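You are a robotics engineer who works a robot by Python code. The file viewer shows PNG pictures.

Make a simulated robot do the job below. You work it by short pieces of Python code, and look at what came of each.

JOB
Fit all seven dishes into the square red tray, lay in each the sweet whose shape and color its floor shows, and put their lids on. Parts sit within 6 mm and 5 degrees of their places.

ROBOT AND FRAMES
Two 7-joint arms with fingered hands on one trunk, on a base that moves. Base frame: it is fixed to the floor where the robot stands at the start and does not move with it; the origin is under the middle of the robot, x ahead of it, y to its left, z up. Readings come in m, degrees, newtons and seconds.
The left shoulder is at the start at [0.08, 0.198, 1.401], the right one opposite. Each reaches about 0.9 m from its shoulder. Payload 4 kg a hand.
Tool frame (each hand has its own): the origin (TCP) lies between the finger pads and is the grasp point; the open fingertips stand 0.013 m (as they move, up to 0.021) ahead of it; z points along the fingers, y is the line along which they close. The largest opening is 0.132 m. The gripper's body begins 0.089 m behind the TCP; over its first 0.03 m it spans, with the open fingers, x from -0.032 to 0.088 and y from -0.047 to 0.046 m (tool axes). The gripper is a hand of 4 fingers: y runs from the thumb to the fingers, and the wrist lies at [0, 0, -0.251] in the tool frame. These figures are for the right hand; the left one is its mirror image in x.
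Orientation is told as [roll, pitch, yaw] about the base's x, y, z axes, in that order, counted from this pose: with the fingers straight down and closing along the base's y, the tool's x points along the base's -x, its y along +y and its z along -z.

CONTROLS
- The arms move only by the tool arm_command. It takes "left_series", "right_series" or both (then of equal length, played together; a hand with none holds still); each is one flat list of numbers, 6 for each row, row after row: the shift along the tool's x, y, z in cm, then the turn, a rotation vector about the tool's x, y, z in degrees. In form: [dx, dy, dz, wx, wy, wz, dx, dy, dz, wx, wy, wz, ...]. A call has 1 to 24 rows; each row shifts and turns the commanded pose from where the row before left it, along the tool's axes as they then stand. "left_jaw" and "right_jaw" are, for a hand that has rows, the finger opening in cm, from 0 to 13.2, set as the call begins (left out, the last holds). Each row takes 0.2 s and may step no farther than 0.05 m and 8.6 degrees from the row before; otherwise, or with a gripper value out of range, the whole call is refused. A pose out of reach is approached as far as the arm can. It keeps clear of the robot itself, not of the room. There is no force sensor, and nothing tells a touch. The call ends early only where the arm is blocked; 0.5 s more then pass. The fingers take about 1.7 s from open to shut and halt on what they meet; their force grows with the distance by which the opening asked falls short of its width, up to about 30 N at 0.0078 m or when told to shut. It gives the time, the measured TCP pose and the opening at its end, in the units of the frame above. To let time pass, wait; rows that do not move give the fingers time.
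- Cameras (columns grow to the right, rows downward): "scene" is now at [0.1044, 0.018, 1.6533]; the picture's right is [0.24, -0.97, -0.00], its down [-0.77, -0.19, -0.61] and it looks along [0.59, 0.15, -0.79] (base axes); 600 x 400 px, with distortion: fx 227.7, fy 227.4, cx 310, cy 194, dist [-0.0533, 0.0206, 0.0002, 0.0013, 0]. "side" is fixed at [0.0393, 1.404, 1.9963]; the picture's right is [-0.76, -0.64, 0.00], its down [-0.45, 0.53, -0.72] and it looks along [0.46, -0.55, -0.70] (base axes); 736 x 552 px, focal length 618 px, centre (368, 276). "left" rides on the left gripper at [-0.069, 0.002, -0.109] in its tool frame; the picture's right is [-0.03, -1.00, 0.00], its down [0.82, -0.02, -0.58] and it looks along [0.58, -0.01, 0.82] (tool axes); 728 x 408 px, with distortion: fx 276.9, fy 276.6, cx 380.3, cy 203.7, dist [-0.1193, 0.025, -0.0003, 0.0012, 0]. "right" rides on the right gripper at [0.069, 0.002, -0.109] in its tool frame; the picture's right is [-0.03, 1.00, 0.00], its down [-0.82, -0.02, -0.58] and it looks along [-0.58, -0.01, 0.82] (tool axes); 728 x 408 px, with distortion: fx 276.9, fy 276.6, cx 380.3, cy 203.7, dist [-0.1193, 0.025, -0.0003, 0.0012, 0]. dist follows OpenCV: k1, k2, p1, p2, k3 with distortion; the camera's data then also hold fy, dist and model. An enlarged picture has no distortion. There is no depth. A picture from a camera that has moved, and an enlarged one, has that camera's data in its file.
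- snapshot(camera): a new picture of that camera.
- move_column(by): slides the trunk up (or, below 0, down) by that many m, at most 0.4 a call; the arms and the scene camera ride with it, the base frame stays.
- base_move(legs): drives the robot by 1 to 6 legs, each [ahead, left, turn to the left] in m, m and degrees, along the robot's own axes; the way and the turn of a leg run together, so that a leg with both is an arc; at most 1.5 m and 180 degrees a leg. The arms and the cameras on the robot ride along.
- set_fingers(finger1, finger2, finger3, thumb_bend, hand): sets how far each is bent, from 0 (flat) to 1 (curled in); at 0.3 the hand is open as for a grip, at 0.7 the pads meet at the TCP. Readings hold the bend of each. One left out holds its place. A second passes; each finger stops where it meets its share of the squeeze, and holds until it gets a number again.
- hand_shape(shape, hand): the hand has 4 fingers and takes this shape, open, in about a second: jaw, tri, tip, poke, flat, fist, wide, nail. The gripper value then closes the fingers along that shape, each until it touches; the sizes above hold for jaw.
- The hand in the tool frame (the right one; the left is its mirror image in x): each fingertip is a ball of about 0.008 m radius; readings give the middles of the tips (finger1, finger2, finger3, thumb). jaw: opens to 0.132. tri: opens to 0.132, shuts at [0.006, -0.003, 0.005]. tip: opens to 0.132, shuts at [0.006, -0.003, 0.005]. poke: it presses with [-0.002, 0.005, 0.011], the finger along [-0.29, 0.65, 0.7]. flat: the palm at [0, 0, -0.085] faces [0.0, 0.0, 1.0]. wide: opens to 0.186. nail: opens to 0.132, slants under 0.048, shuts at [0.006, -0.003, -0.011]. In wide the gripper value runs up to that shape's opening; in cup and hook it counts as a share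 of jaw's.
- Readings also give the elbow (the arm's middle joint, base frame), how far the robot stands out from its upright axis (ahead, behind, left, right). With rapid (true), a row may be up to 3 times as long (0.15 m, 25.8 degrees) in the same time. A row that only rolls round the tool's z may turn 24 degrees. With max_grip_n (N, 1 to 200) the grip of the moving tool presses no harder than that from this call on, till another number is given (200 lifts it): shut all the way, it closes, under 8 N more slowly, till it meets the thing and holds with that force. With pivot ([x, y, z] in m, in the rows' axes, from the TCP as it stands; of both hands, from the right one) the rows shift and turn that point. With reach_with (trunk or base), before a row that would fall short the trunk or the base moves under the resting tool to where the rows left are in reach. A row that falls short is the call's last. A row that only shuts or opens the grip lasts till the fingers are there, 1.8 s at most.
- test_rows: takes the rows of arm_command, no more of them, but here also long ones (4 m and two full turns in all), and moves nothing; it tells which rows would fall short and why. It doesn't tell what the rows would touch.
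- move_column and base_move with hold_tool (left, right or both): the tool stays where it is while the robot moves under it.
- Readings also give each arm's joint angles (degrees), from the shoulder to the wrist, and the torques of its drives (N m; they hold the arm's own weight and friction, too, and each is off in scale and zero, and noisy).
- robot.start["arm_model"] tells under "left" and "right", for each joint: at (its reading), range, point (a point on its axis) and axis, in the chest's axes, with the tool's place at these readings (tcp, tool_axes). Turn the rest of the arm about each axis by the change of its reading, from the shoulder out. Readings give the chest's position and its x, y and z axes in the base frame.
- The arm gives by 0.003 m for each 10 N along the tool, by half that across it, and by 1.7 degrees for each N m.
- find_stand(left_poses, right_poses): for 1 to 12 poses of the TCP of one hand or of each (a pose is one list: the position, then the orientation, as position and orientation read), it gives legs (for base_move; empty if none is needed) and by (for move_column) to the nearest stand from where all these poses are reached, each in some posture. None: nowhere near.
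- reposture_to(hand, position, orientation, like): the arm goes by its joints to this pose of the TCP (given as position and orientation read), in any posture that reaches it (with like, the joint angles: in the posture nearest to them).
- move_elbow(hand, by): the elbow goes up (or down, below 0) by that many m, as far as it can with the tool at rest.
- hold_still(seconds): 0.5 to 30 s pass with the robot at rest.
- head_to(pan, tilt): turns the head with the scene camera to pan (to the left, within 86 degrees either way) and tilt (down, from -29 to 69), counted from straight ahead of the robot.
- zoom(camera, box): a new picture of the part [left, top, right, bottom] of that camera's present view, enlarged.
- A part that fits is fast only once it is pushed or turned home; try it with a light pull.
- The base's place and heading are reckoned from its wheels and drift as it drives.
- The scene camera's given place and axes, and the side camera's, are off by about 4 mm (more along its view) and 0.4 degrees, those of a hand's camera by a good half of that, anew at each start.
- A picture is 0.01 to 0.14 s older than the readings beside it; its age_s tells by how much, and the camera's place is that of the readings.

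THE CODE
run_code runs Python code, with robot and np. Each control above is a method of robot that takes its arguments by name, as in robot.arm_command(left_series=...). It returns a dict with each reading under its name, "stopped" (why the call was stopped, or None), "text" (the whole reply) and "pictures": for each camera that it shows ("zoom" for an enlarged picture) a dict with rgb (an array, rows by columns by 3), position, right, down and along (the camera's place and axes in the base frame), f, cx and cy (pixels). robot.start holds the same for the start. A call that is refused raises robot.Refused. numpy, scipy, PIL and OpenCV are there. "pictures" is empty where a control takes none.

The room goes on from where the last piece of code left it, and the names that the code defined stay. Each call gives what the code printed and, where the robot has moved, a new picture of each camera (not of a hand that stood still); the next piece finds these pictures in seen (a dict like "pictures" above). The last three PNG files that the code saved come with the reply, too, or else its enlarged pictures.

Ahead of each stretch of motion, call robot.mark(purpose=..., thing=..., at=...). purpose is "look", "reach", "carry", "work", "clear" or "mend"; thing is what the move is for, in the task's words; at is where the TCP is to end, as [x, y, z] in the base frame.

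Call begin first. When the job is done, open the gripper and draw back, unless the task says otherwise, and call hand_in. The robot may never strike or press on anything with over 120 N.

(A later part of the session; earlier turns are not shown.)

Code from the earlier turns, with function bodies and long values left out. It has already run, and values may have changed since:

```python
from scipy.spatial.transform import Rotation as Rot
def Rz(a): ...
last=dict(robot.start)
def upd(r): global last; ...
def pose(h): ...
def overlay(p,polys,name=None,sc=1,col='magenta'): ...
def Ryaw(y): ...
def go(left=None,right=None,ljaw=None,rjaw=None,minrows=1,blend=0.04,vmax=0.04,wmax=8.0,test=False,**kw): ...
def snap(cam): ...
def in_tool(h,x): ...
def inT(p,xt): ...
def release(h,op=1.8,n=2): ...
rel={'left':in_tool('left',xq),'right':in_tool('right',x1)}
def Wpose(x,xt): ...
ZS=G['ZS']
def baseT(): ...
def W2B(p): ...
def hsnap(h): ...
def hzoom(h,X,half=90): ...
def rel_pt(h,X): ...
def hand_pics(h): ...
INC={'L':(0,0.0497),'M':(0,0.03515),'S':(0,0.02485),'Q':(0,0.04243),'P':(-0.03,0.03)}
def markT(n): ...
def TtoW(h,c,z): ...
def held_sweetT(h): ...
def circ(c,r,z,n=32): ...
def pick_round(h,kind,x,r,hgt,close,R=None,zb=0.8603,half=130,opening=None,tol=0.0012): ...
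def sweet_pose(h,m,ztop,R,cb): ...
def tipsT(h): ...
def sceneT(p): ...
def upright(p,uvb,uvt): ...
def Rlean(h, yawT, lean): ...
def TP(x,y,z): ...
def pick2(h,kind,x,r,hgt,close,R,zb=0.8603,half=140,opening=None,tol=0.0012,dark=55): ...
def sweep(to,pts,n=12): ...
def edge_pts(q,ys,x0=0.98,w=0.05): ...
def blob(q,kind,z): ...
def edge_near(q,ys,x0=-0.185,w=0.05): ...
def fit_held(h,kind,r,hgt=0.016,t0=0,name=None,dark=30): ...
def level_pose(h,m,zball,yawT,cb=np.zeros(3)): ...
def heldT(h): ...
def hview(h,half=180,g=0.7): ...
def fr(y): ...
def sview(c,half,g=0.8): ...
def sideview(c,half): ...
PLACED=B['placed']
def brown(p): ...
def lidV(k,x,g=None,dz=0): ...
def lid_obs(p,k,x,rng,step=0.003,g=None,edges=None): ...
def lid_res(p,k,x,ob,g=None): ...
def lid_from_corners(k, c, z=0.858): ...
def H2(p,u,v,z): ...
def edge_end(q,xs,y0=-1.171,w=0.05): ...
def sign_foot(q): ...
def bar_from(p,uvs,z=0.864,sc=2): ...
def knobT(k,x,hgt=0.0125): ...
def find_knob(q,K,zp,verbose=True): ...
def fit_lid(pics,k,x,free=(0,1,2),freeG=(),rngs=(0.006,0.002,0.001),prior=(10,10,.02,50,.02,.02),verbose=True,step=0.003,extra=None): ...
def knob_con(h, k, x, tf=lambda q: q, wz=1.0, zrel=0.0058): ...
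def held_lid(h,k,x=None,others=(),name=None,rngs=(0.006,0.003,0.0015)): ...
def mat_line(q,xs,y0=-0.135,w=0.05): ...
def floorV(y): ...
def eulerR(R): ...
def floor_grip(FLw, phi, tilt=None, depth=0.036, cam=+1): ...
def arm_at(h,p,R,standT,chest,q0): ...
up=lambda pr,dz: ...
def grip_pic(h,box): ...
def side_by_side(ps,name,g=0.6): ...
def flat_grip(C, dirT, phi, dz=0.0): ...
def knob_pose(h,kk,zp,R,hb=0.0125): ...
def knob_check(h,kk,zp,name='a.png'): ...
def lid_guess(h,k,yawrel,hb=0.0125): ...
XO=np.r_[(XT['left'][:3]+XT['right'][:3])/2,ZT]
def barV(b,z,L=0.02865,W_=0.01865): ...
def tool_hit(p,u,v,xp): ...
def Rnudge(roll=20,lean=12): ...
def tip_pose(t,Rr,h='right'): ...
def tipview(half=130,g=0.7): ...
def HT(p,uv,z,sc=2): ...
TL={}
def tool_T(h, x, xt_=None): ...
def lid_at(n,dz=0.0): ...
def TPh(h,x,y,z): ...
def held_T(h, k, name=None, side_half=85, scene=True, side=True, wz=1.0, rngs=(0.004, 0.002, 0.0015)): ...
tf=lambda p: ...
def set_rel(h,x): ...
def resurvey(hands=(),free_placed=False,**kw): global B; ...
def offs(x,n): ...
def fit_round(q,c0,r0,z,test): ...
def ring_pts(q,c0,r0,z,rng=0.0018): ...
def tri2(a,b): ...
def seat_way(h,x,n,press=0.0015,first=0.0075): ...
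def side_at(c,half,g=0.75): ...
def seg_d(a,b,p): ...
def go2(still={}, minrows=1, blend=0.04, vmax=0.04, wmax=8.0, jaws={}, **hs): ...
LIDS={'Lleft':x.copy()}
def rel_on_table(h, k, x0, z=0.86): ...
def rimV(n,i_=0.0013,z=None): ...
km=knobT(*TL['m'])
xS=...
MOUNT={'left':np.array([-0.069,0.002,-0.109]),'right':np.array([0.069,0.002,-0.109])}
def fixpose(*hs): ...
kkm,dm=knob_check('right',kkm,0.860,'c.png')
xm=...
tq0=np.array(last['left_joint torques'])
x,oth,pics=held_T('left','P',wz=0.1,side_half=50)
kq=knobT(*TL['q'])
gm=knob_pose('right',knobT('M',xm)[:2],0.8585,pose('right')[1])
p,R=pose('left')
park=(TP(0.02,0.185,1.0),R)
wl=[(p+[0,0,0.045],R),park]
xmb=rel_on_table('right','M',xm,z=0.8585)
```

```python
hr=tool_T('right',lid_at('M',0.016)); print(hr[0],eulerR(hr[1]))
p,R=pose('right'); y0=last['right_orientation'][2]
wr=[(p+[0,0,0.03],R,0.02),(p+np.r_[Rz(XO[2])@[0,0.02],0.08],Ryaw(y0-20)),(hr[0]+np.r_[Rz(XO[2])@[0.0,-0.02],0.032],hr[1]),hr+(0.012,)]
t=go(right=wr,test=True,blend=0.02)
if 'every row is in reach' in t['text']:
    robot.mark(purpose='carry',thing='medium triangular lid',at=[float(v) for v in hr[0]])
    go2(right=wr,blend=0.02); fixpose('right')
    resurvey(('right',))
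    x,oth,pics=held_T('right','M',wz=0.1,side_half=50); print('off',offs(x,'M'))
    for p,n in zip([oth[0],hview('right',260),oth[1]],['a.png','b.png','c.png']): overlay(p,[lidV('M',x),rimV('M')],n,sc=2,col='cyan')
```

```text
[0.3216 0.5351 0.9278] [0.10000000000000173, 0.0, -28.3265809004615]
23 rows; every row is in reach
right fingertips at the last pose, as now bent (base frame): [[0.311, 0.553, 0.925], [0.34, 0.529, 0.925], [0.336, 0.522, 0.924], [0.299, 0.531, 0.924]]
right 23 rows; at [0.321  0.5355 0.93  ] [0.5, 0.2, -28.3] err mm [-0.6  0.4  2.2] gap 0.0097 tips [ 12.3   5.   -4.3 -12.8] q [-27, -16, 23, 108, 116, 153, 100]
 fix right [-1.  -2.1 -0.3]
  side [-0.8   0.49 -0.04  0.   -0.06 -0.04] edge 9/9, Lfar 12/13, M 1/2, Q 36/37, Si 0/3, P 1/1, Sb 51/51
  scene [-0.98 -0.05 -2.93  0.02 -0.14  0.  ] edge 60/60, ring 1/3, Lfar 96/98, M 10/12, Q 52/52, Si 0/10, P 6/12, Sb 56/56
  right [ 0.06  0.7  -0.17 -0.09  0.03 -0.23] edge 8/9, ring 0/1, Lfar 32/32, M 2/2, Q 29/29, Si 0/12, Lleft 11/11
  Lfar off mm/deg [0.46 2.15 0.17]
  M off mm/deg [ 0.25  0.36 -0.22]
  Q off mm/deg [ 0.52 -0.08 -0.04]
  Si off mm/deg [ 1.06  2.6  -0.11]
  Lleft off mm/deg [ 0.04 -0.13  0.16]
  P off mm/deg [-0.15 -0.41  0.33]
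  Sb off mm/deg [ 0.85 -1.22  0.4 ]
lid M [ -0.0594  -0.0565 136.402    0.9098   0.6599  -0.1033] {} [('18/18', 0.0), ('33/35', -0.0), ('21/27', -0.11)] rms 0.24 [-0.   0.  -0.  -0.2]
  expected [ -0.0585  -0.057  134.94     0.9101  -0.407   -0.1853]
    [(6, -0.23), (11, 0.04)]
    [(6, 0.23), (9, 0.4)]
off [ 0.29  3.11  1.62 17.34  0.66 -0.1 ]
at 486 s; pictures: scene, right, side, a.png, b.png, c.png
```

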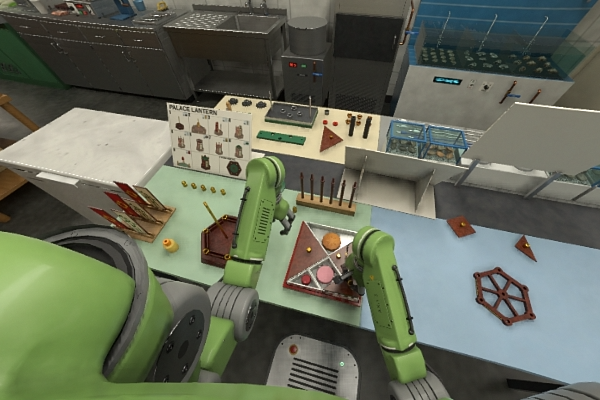

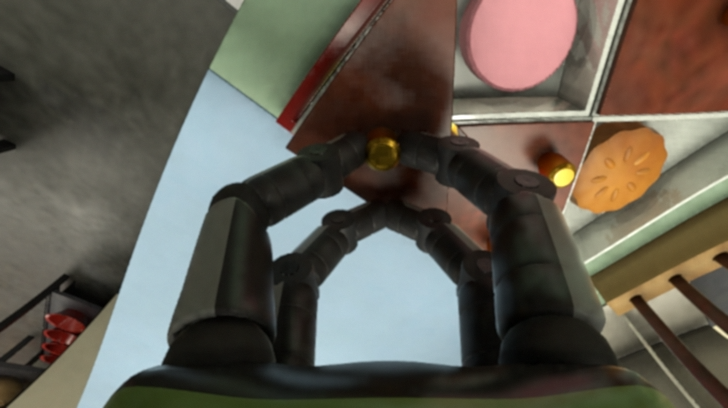

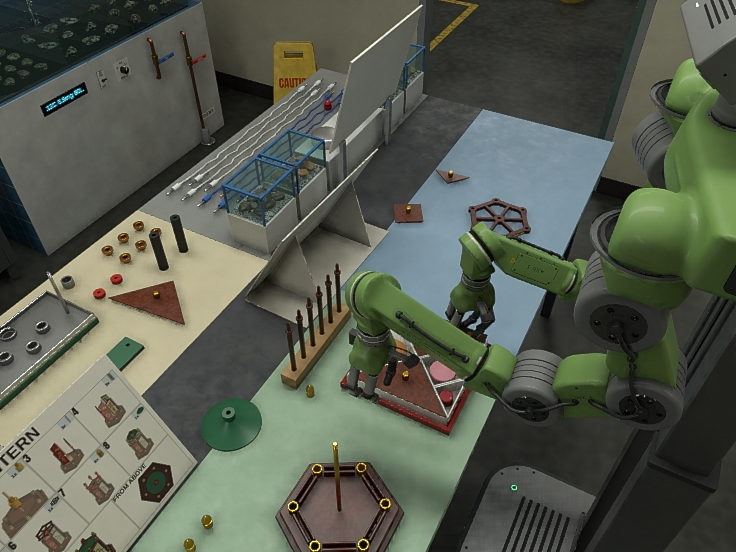

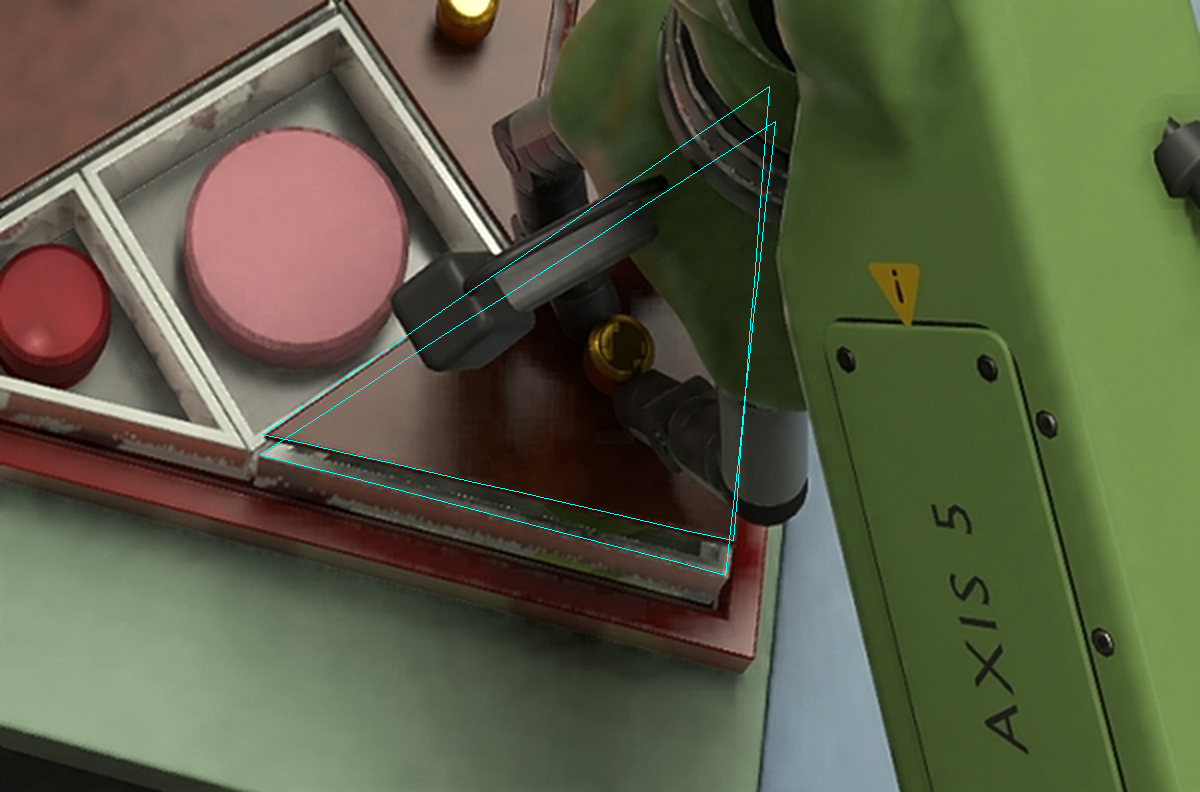

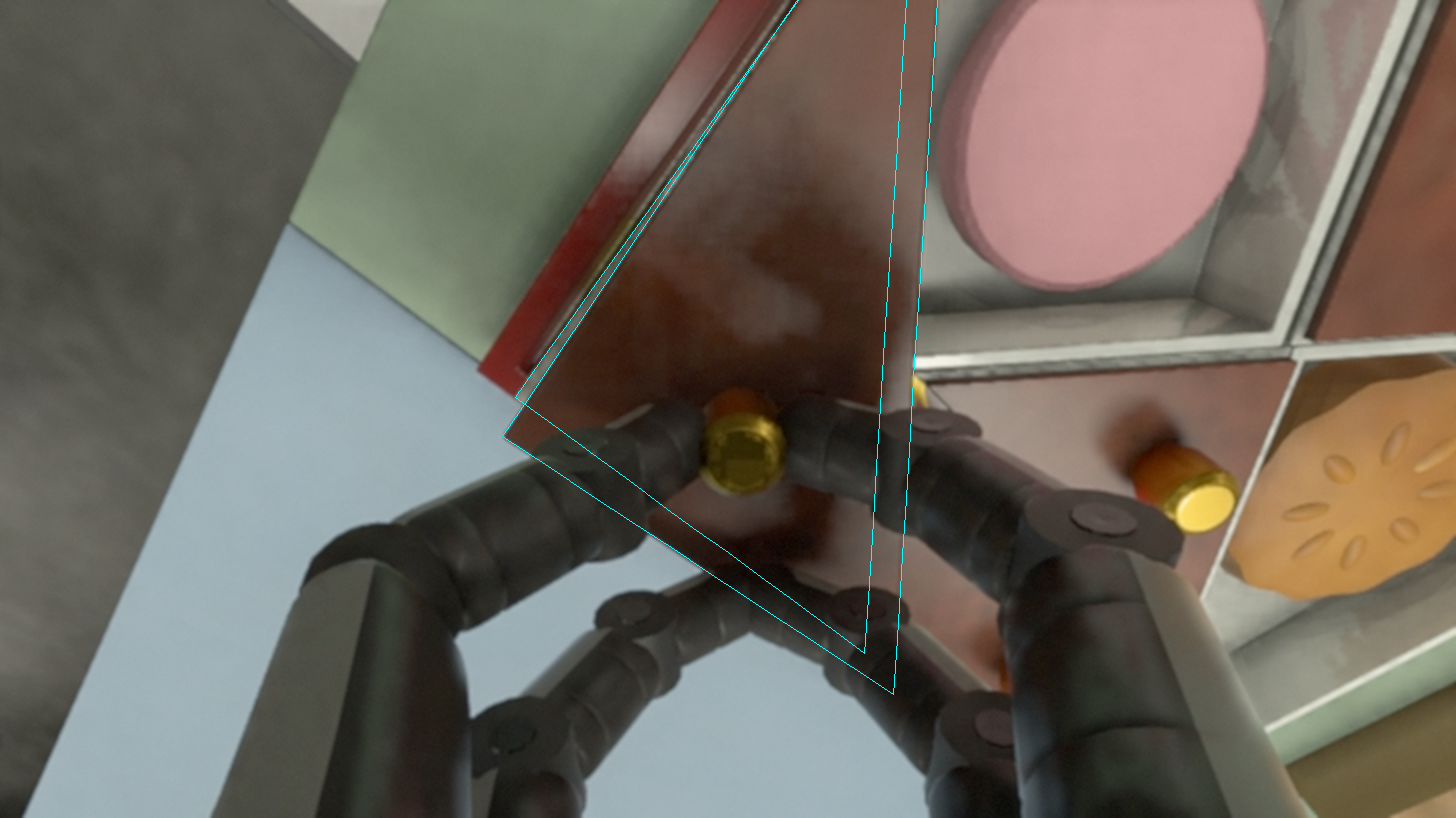

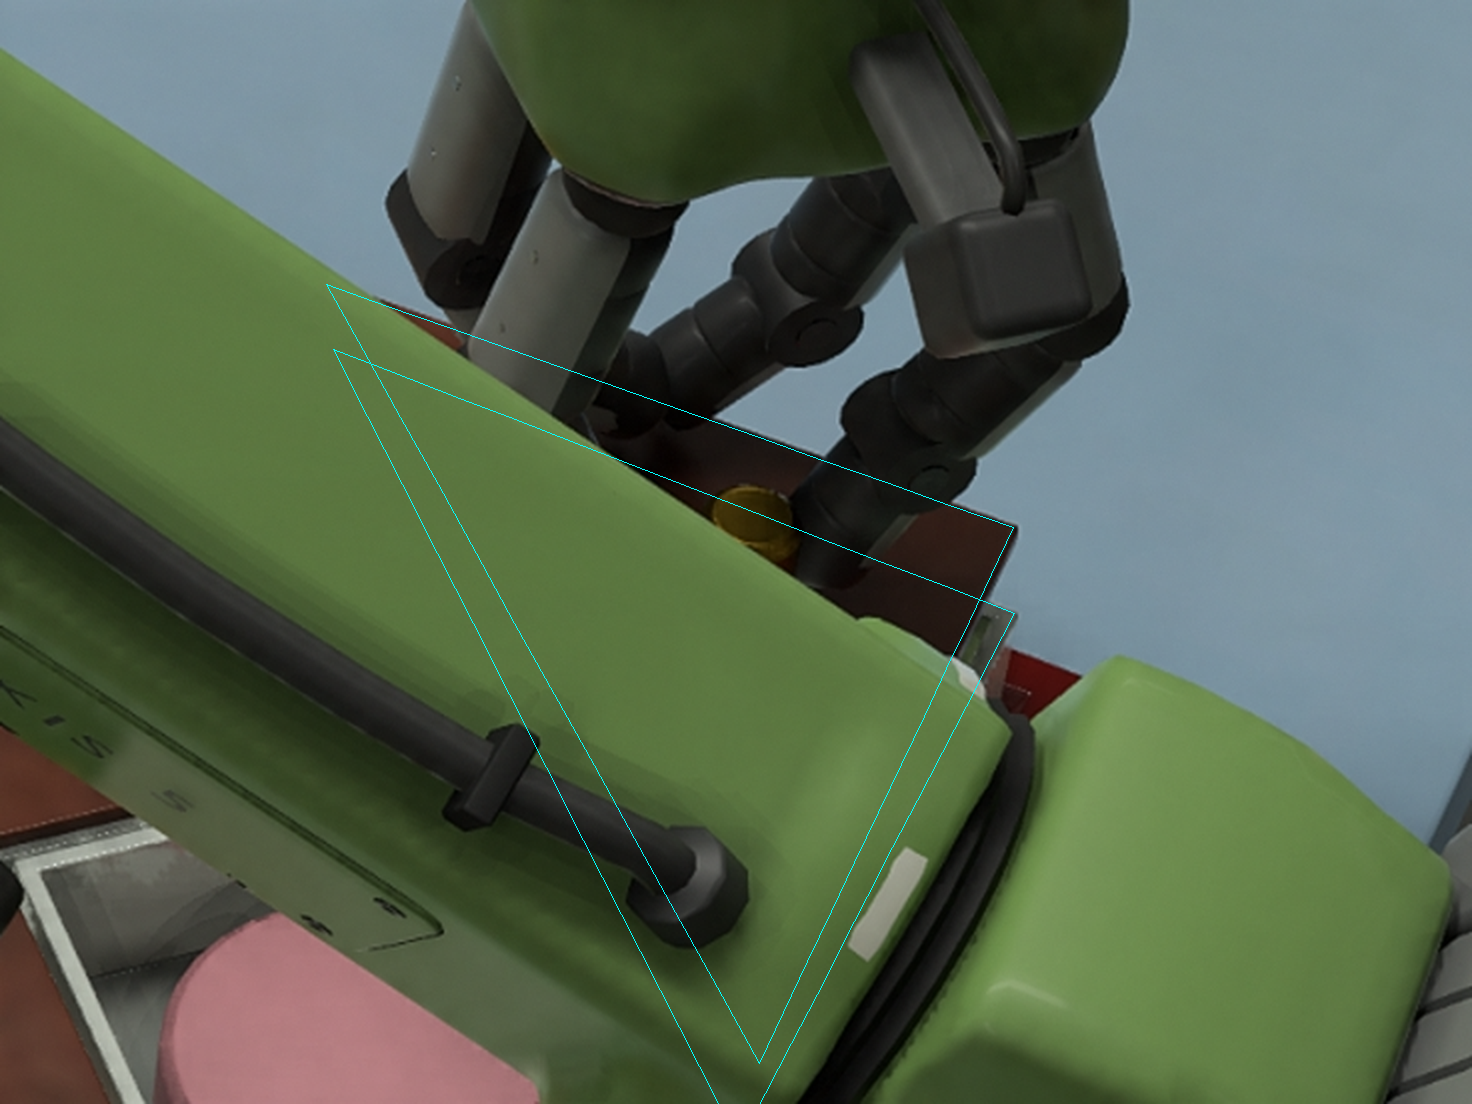

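```python
set_rel('right',x); wr=seat_way('right',x,'M',press=0.001,first=0.0095); print([(w[0]-pose('right')[0]).round(4) for w in wr])
tq0=np.array(last['right_joint torques'])
robot.mark(purpose='carry',thing='medium triangular lid',at=[float(v) for v in wr[-1][0]])
go2(right=wr,blend=0.002)
print('torque change',(np.array(last['right_joint torques'])-tq0).round(1)); fixpose('right')
resurvey(('right',),verbose=False)
x,oth,pics=held_T('right','M',wz=0.1,side_half=50); print('off',offs(x,'M'))
overlay(sview((-0.09,-0.07),32),[],'a.png',sc=2); overlay(hview('right',220),[],'b.png',sc=2)
```

```text
[array([-0.0005, -0.0033, -0.0082]), array([-0.0005, -0.0033, -0.0187])]
right 8 rows; at [0.321  0.5305 0.9111] [0.8, 0.1, -29.7] err mm [1.5 0.3 0.1] gap 0.0097 tips [ 12.3   5.   -4.3 -12.8] q [-26, -15, 18, 110, 122, 146, 107]
torque change [ 0.5 -0.8 -2.2 -1.  -0.4 -0.3  0. ]
 fix right [0.1 1.2 0.3]
lid M [ -0.0612  -0.0613 134.6372   0.8932  -0.1473  -0.2994] {} [('31/32', -0.02), ('0/1', -0.72), ('28/28', 0.02)] rms 0.16 [ 0.1  0.   0.  -0.1]
  expected [ -0.0609  -0.0615 135.1308   0.8938   0.3667   0.0151]
    [(5, 0.36)]
    [(1, -0.74), (8, -0.06)]
off [-1.46 -1.67 -0.15  0.81 -0.15 -0.3 ]
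at 487 s; pictures: scene, right, side, a.png, b.png
```

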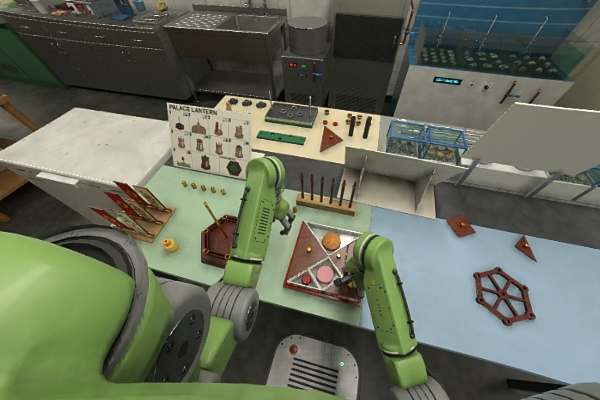

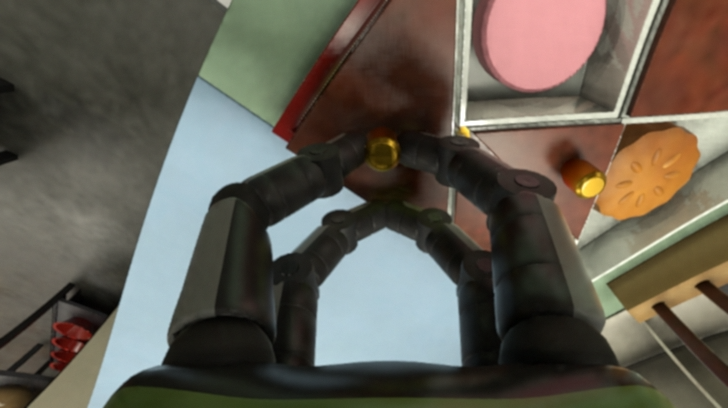

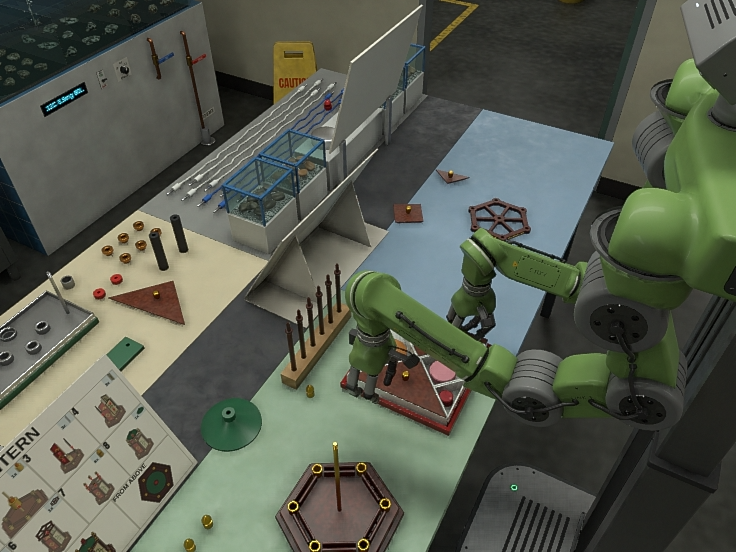

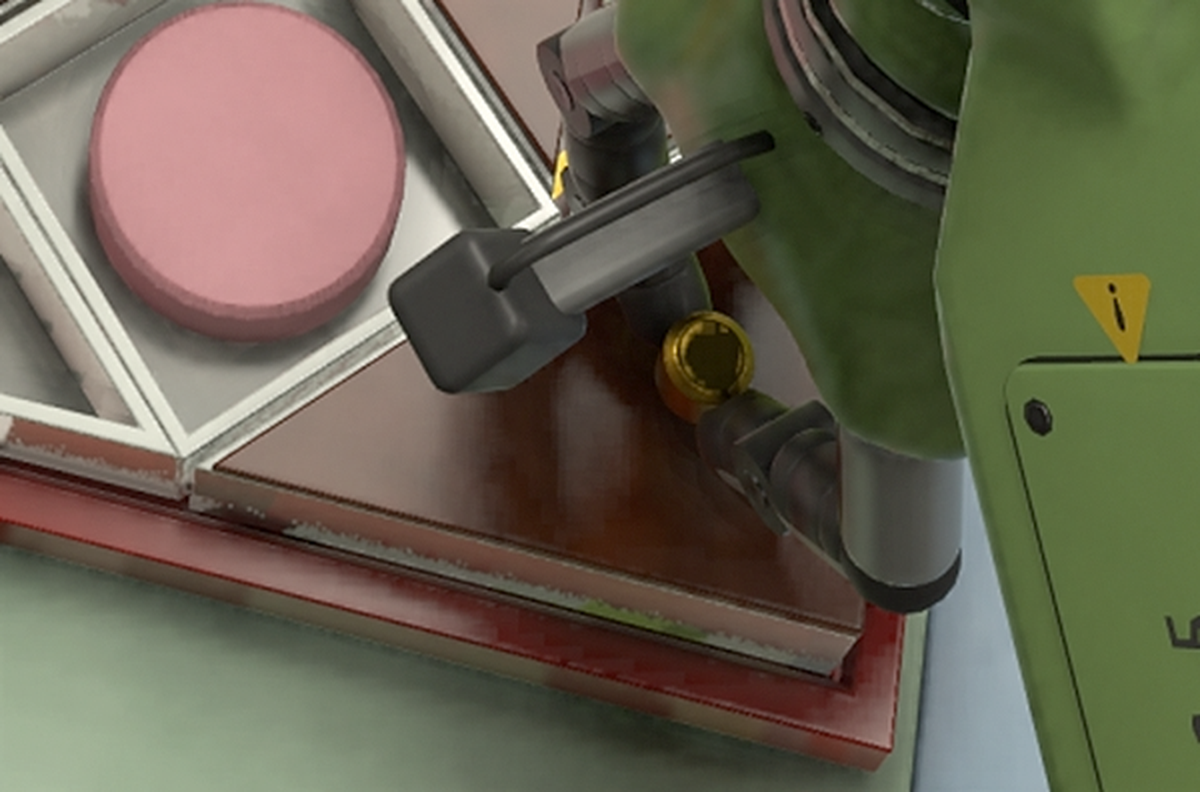

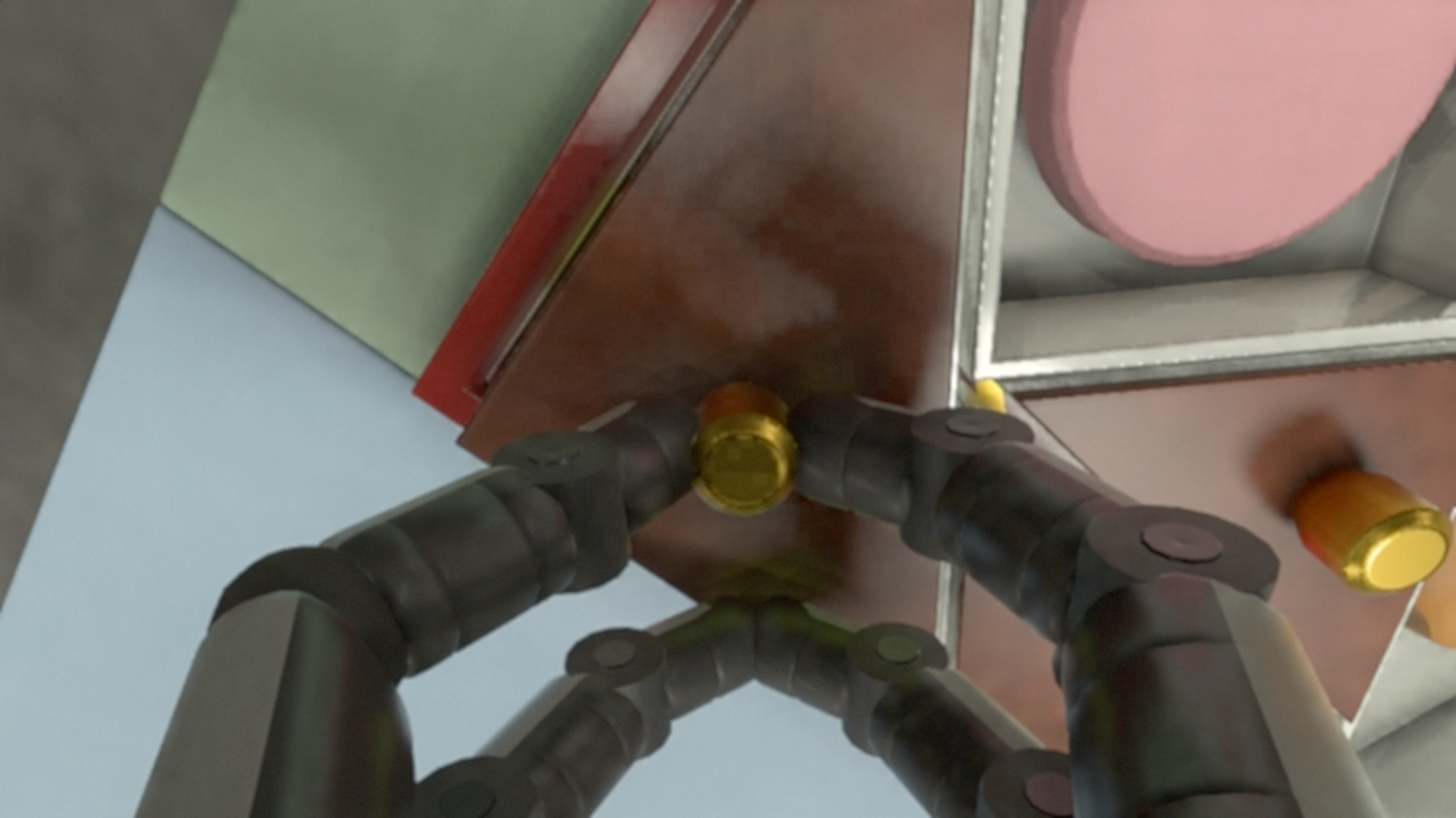

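```python
LIDS['M']=x.copy()
Rs=Rlean('right',157,25); gq=knob_pose('right',kq[:2]+[0.003,-0.003],0.8595,Rs); hq=(gq[0]+[0,0,0.028],Rs)
p,R=pose('right'); wr=[(p+[0,0,0.045],R),(TP(0.10,-0.33,0.965),Rlean('right',150,17)),(hq[0]+np.r_[Rz(XO[2])@[-0.02,0.015],0.025],Rs),hq]
t=go(right=wr+[gq],test=True,blend=0.025)
if 'every row is in reach' in t['text']:
    robot.mark(purpose='clear',thing='medium triangular lid',at=[float(v) for v in wr[0][0]])
    release('right',3.0,n=3)
    robot.mark(purpose='reach',thing='square lid',at=[float(v) for v in hq[0]])
    p,R=pose('right'); wr[0]=(p+[0,0,0.045],R)
    go2(right=wr,blend=0.025); fixpose('right')
    kkq,dq=knob_check('right',kq[:2],0.860,'c.png')
    xq=fit_lid([inT(p,XO) for p in hand_pics('right')],'Q',np.r_[TL['q'][1][:2]+kkq-kq[:2],TL['q'][1][2],0.86,0,0],free=(0,1,2,3),rngs=(0.006,0.003,0.0015)); print(knobT('Q',xq).round(4))
    overlay(inT(hsnap('right'),XO),[lidV('Q',xq)],'a.png',sc=2,col='cyan')
    resurvey((),free_placed=False); overlay(sview((-0.02,-0.02),58),[lidV(PLACED[n][0],lid_at(n,0.0006)) for n in LIDS],'b.png',sc=2,col='cyan')
```

```text
18 rows; every row is in reach
right fingertips at the last pose, as now bent (base frame): [[0.768, 0.275, 0.872], [0.8, 0.265, 0.888], [0.799, 0.256, 0.888], [0.765, 0.25, 0.872]]
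released 0.0305
right 17 rows; at [0.7817 0.2629 0.9111] [0.5, -24.9, -4.7] err mm [-0.9 -2.  -1.3] gap 0.0306 tips [ 23.1  23.4 -23.4 -22.6] q [24, 45, -1, 42, 160, 72, 70]
 fix right [-1.4  0.6 -0. ]
knob [ 261.79 -495.67    7.62] inl 146/152
knob rel [ 0.0288 -0.0001  0.0292]
tips over plate [38.8 54.2 54.3 38.7]
lid Q [  0.2269  -0.5175 -59.9864   0.8585   0.       0.    ] {} [('25/25', 0.12), ('31/31', -0.12), ('22/22', 0.1), ('9/18', -0.39)] rms 0.21 
[ 0.2636 -0.4963  0.871 ]
  side [-0.41  1.18  0.34 -0.02 -0.03 -0.03] edge 10/10, Lfar 13/14, Q 37/37, Si 0/4, Sb 51/51
  scene [-3.5  -3.33 -6.13  0.25 -0.38  0.06] edge 114/114, ring 2/6, Lfar 112/114, Q 68/68, Si 0/3, P 0/2, Sb 56/56
  Lfar off mm/deg [0.45 2.17 0.15]
  M off mm/deg [ 0.26  0.37 -0.22]
  Q off mm/deg [ 0.5  -0.06 -0.05]
  Si off mm/deg [ 1.07  2.59 -0.11]
  Lleft off mm/deg [ 0.05 -0.12  0.17]
  P off mm/deg [-0.16 -0.42  0.33]
  Sb off mm/deg [ 0.86 -1.22  0.4 ]
at 494 s; pictures: scene, right, side, c.png, a.png, b.png
```

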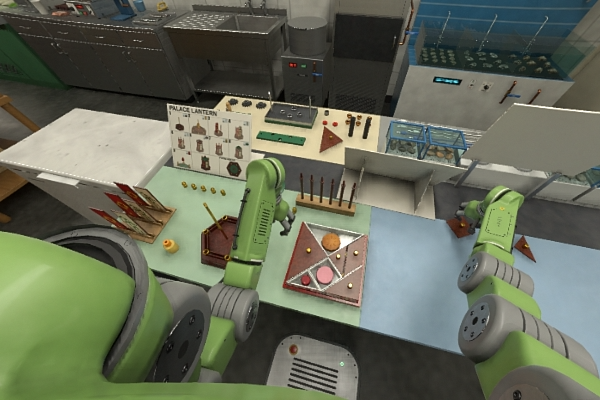

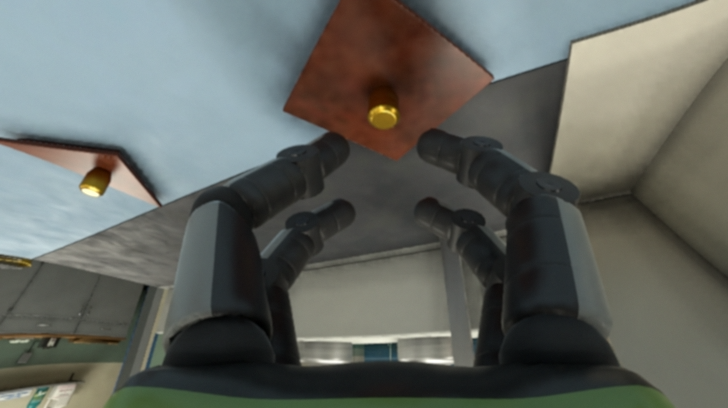

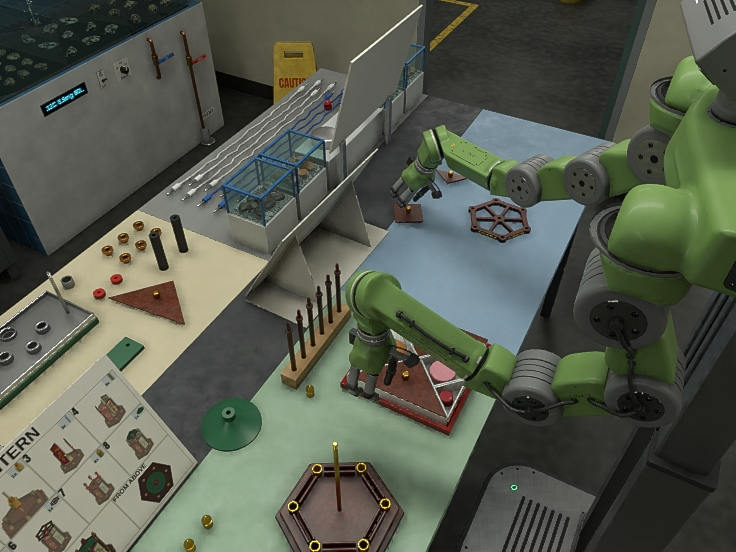

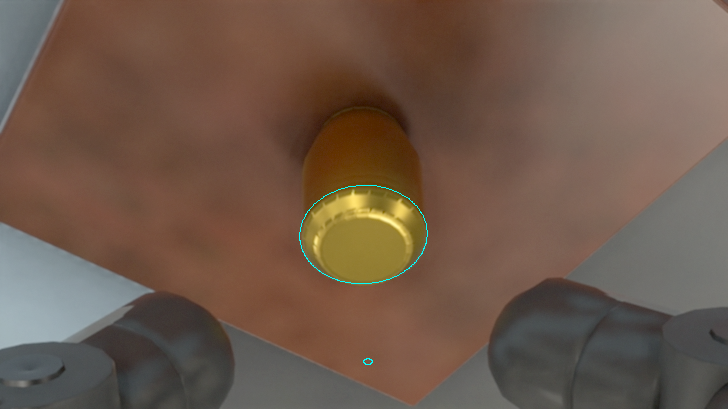

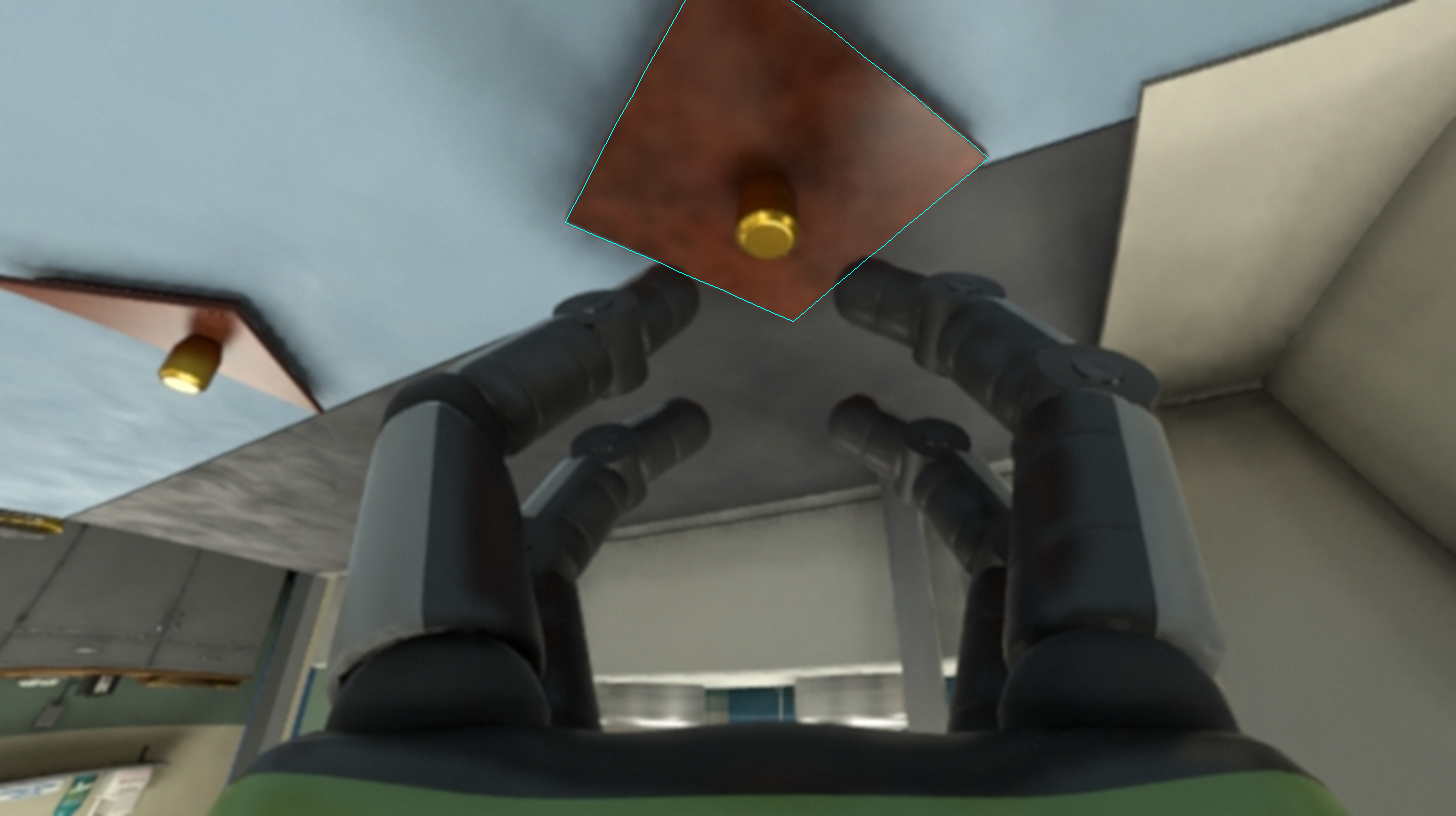

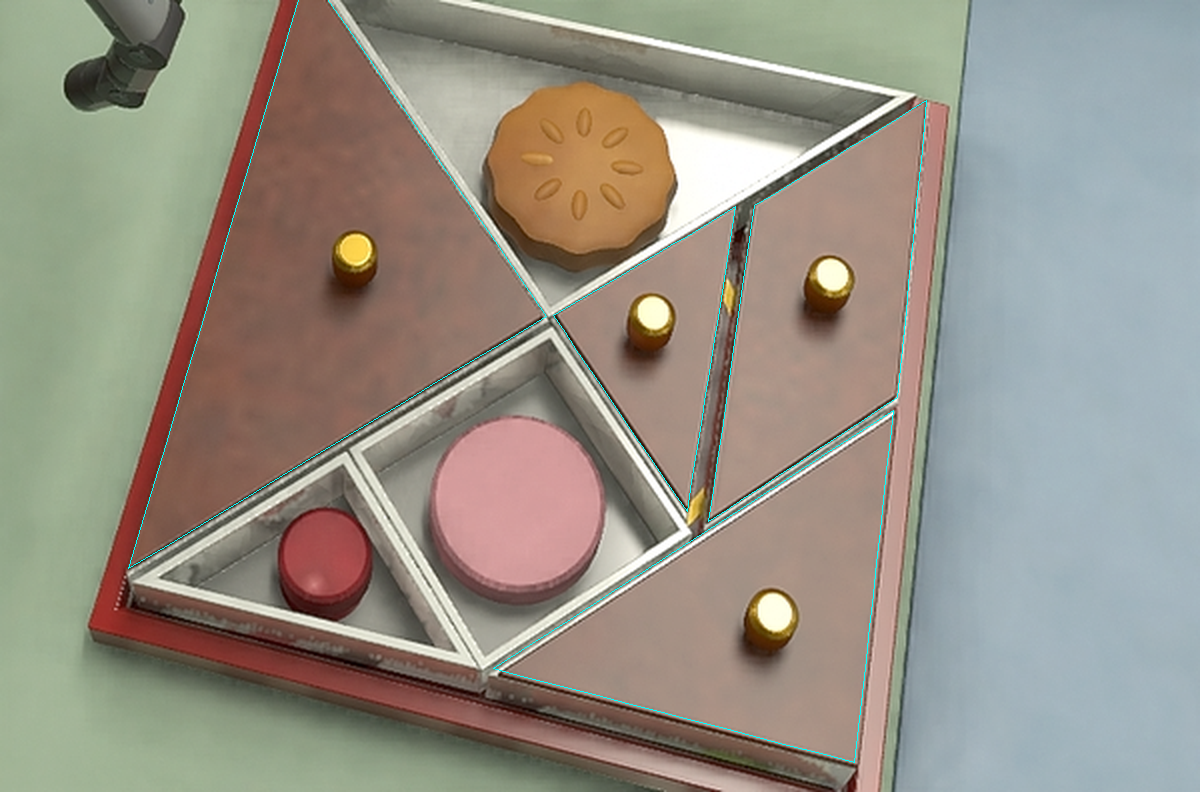

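```python
PLACED['M']=('M',np.array([-0.0610,-0.0611,134.65]))
kkq=np.array([0.2630,-0.4961]); gq=knob_pose('right',kkq,0.859,pose('right')[1])
robot.mark(purpose='reach',thing='square lid',at=[float(v) for v in gq[0]])
go2(right=[(gq[0]+[0,0,0.012],gq[1],0.015),gq+(0.007,)],blend=0.004); fixpose('right')
kkq2,dq=knob_check('right',kkq,0.859,'c.png')
xq=fit_lid([inT(p,XO) for p in hand_pics('right')],'Q',xq,free=(0,1,2,3),rngs=(0.004,0.002,0.0015)); print(knobT('Q',xq).round(4),rel_pt('right',knobT('Q',Wpose(xq,XO))).round(4))
```

```text
right 4 rows; at [0.7837 0.2645 0.8846] [0.5, -24.9, -4.7] err mm [1.1 1.  0.7] gap 0.0306 tips [ 23.1  23.4 -23.4 -22.6] q [24, 49, -5, 37, 163, 65, 72]
 fix right [-0.7 -1.2 -0.2]
knob [ 262.53 -496.67    7.79] inl 103/171
knob rel [ 0.0194 -0.0005  0.0052]
tips over plate [13.1 28.5 28.6 13. ]
lid Q [  0.2274  -0.5187 -59.7123   0.8581   0.       0.    ] {} [('26/26', 0.03), ('32/32', -0.03), ('23/23', 0.05), ('3/5', -0.32)] rms 0.14 
[ 0.264  -0.4973  0.8706] [ 0.0184 -0.0005  0.0067]
at 495 s; pictures: scene, right, side, c.png
```

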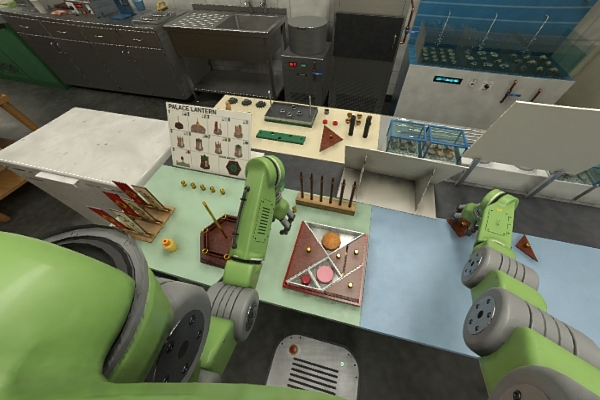

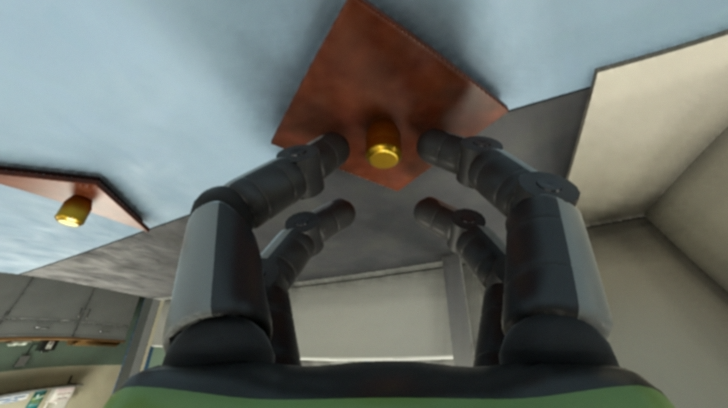

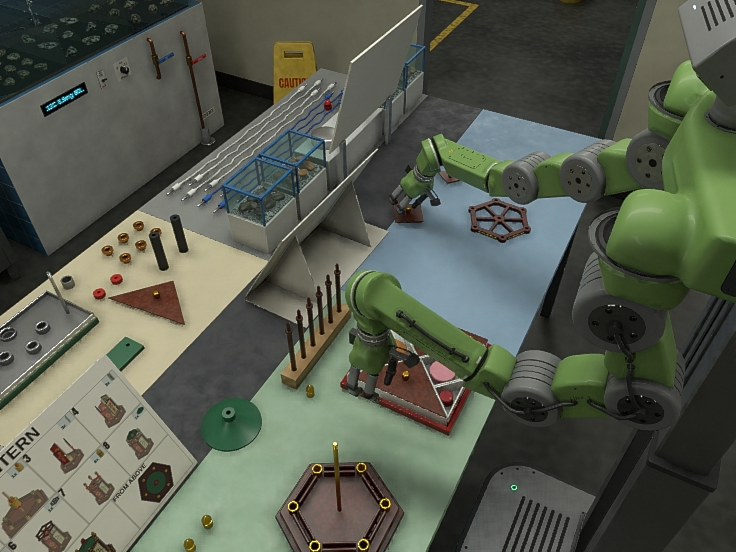

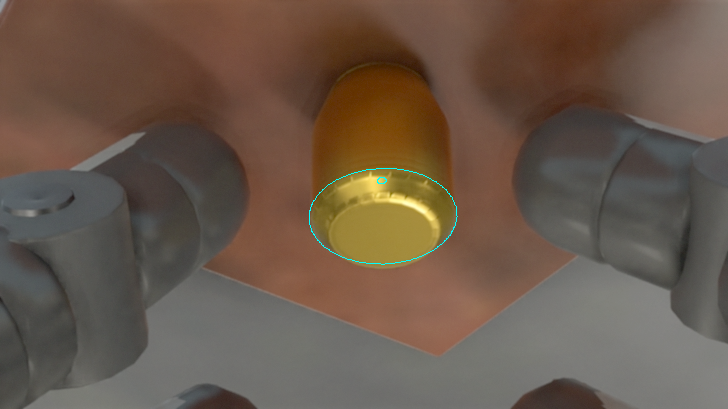

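```python
r=upd(robot.arm_command(right_series=[-0.04,0,0.09,0,0,0]+[0.]*6*7,right_jaw=0.0)); fixpose('right'); print(last['right_fingertips'],last['time_s'])
def rel_flat(h,k,x0):
    x=fit_lid([inT(p,XO) for p in hand_pics(h)],k,x0,free=(0,1,2,3),rngs=(0.004,0.002,0.0015)); rel[h]=in_tool(h,Wpose(x,XO)); print('  knob in tool',rel_pt(h,knobT(k,Wpose(x,XO))).round(4)); return x
xq2=rel_flat('right','Q',xq); overlay(inT(hzoom('right',pose('right')[0],200),XO),[lidV('Q',xq2)],'a.png',sc=2,col='cyan')
def q_at(j,dz):
    # the square's pose with its corners counted from another one
    ps=PLACED['Q'][1]; a=ps[2]+90*j; return np.r_[markT('Q')-Rz(a)@np.array(INC['Q']),a,ZS+0.003+dz,0,0]
p,R=pose('right'); W={}
for j in (-2,-1):
    hr=tool_T('right',q_at(j,0.017)); print(j,hr[0],np.round(eulerR(hr[1]),1))
    Rmid=Rot.from_matrix(np.array([R,hr[1]])).mean().as_matrix()
    W[j]=[(p+np.r_[Rz(XO[2])@[-0.004,0.002],0.03],R,0.02),(p+np.r_[Rz(XO[2])@[-0.04,0.03],0.075],R),(hr[0]+np.r_[Rz(XO[2])@[0.008,-0.02],0.036],hr[1]),hr+(0.012,)]
    t=go(right=W[j]+[(hr[0]-[0,0,0.018],hr[1])],test=True,blend=0.02)
```

```text
fix right [1.1 0.7 0.3]
[[0.0182, 0.0122, 0.0043], [-0.0175, 0.0062, 0.0043], [-0.0188, -0.0046, 0.0049], [0.018, -0.014, 0.0042]] 498.1
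lid Q [  0.2253  -0.516  -62.5636   0.8589   0.       0.    ] {} [('27/27', 0.1), ('26/35', -0.17), ('21/21', 0.2), ('5/12', -0.46)] rms 0.27 
  knob in tool [ 0.0196 -0.0015  0.0044]
-2 [0.3163 0.6349 0.9349] [  0.4 -25.   12.6]
23 rows; every row is in reach
right fingertips at the last pose, as now bent (base frame): [[0.299, 0.641, 0.905], [0.332, 0.643, 0.921], [0.334, 0.633, 0.92], [0.304, 0.616, 0.905]]
-1 [0.2962 0.6451 0.9349] [  0.4 -25.  102.6]
24 rows; every row is in reach
right fingertips at the last pose, as now bent (base frame): [[0.287, 0.626, 0.906], [0.285, 0.659, 0.921], [0.295, 0.662, 0.92], [0.312, 0.632, 0.905]]
at 498 s; pictures: scene, right, side, a.png
```

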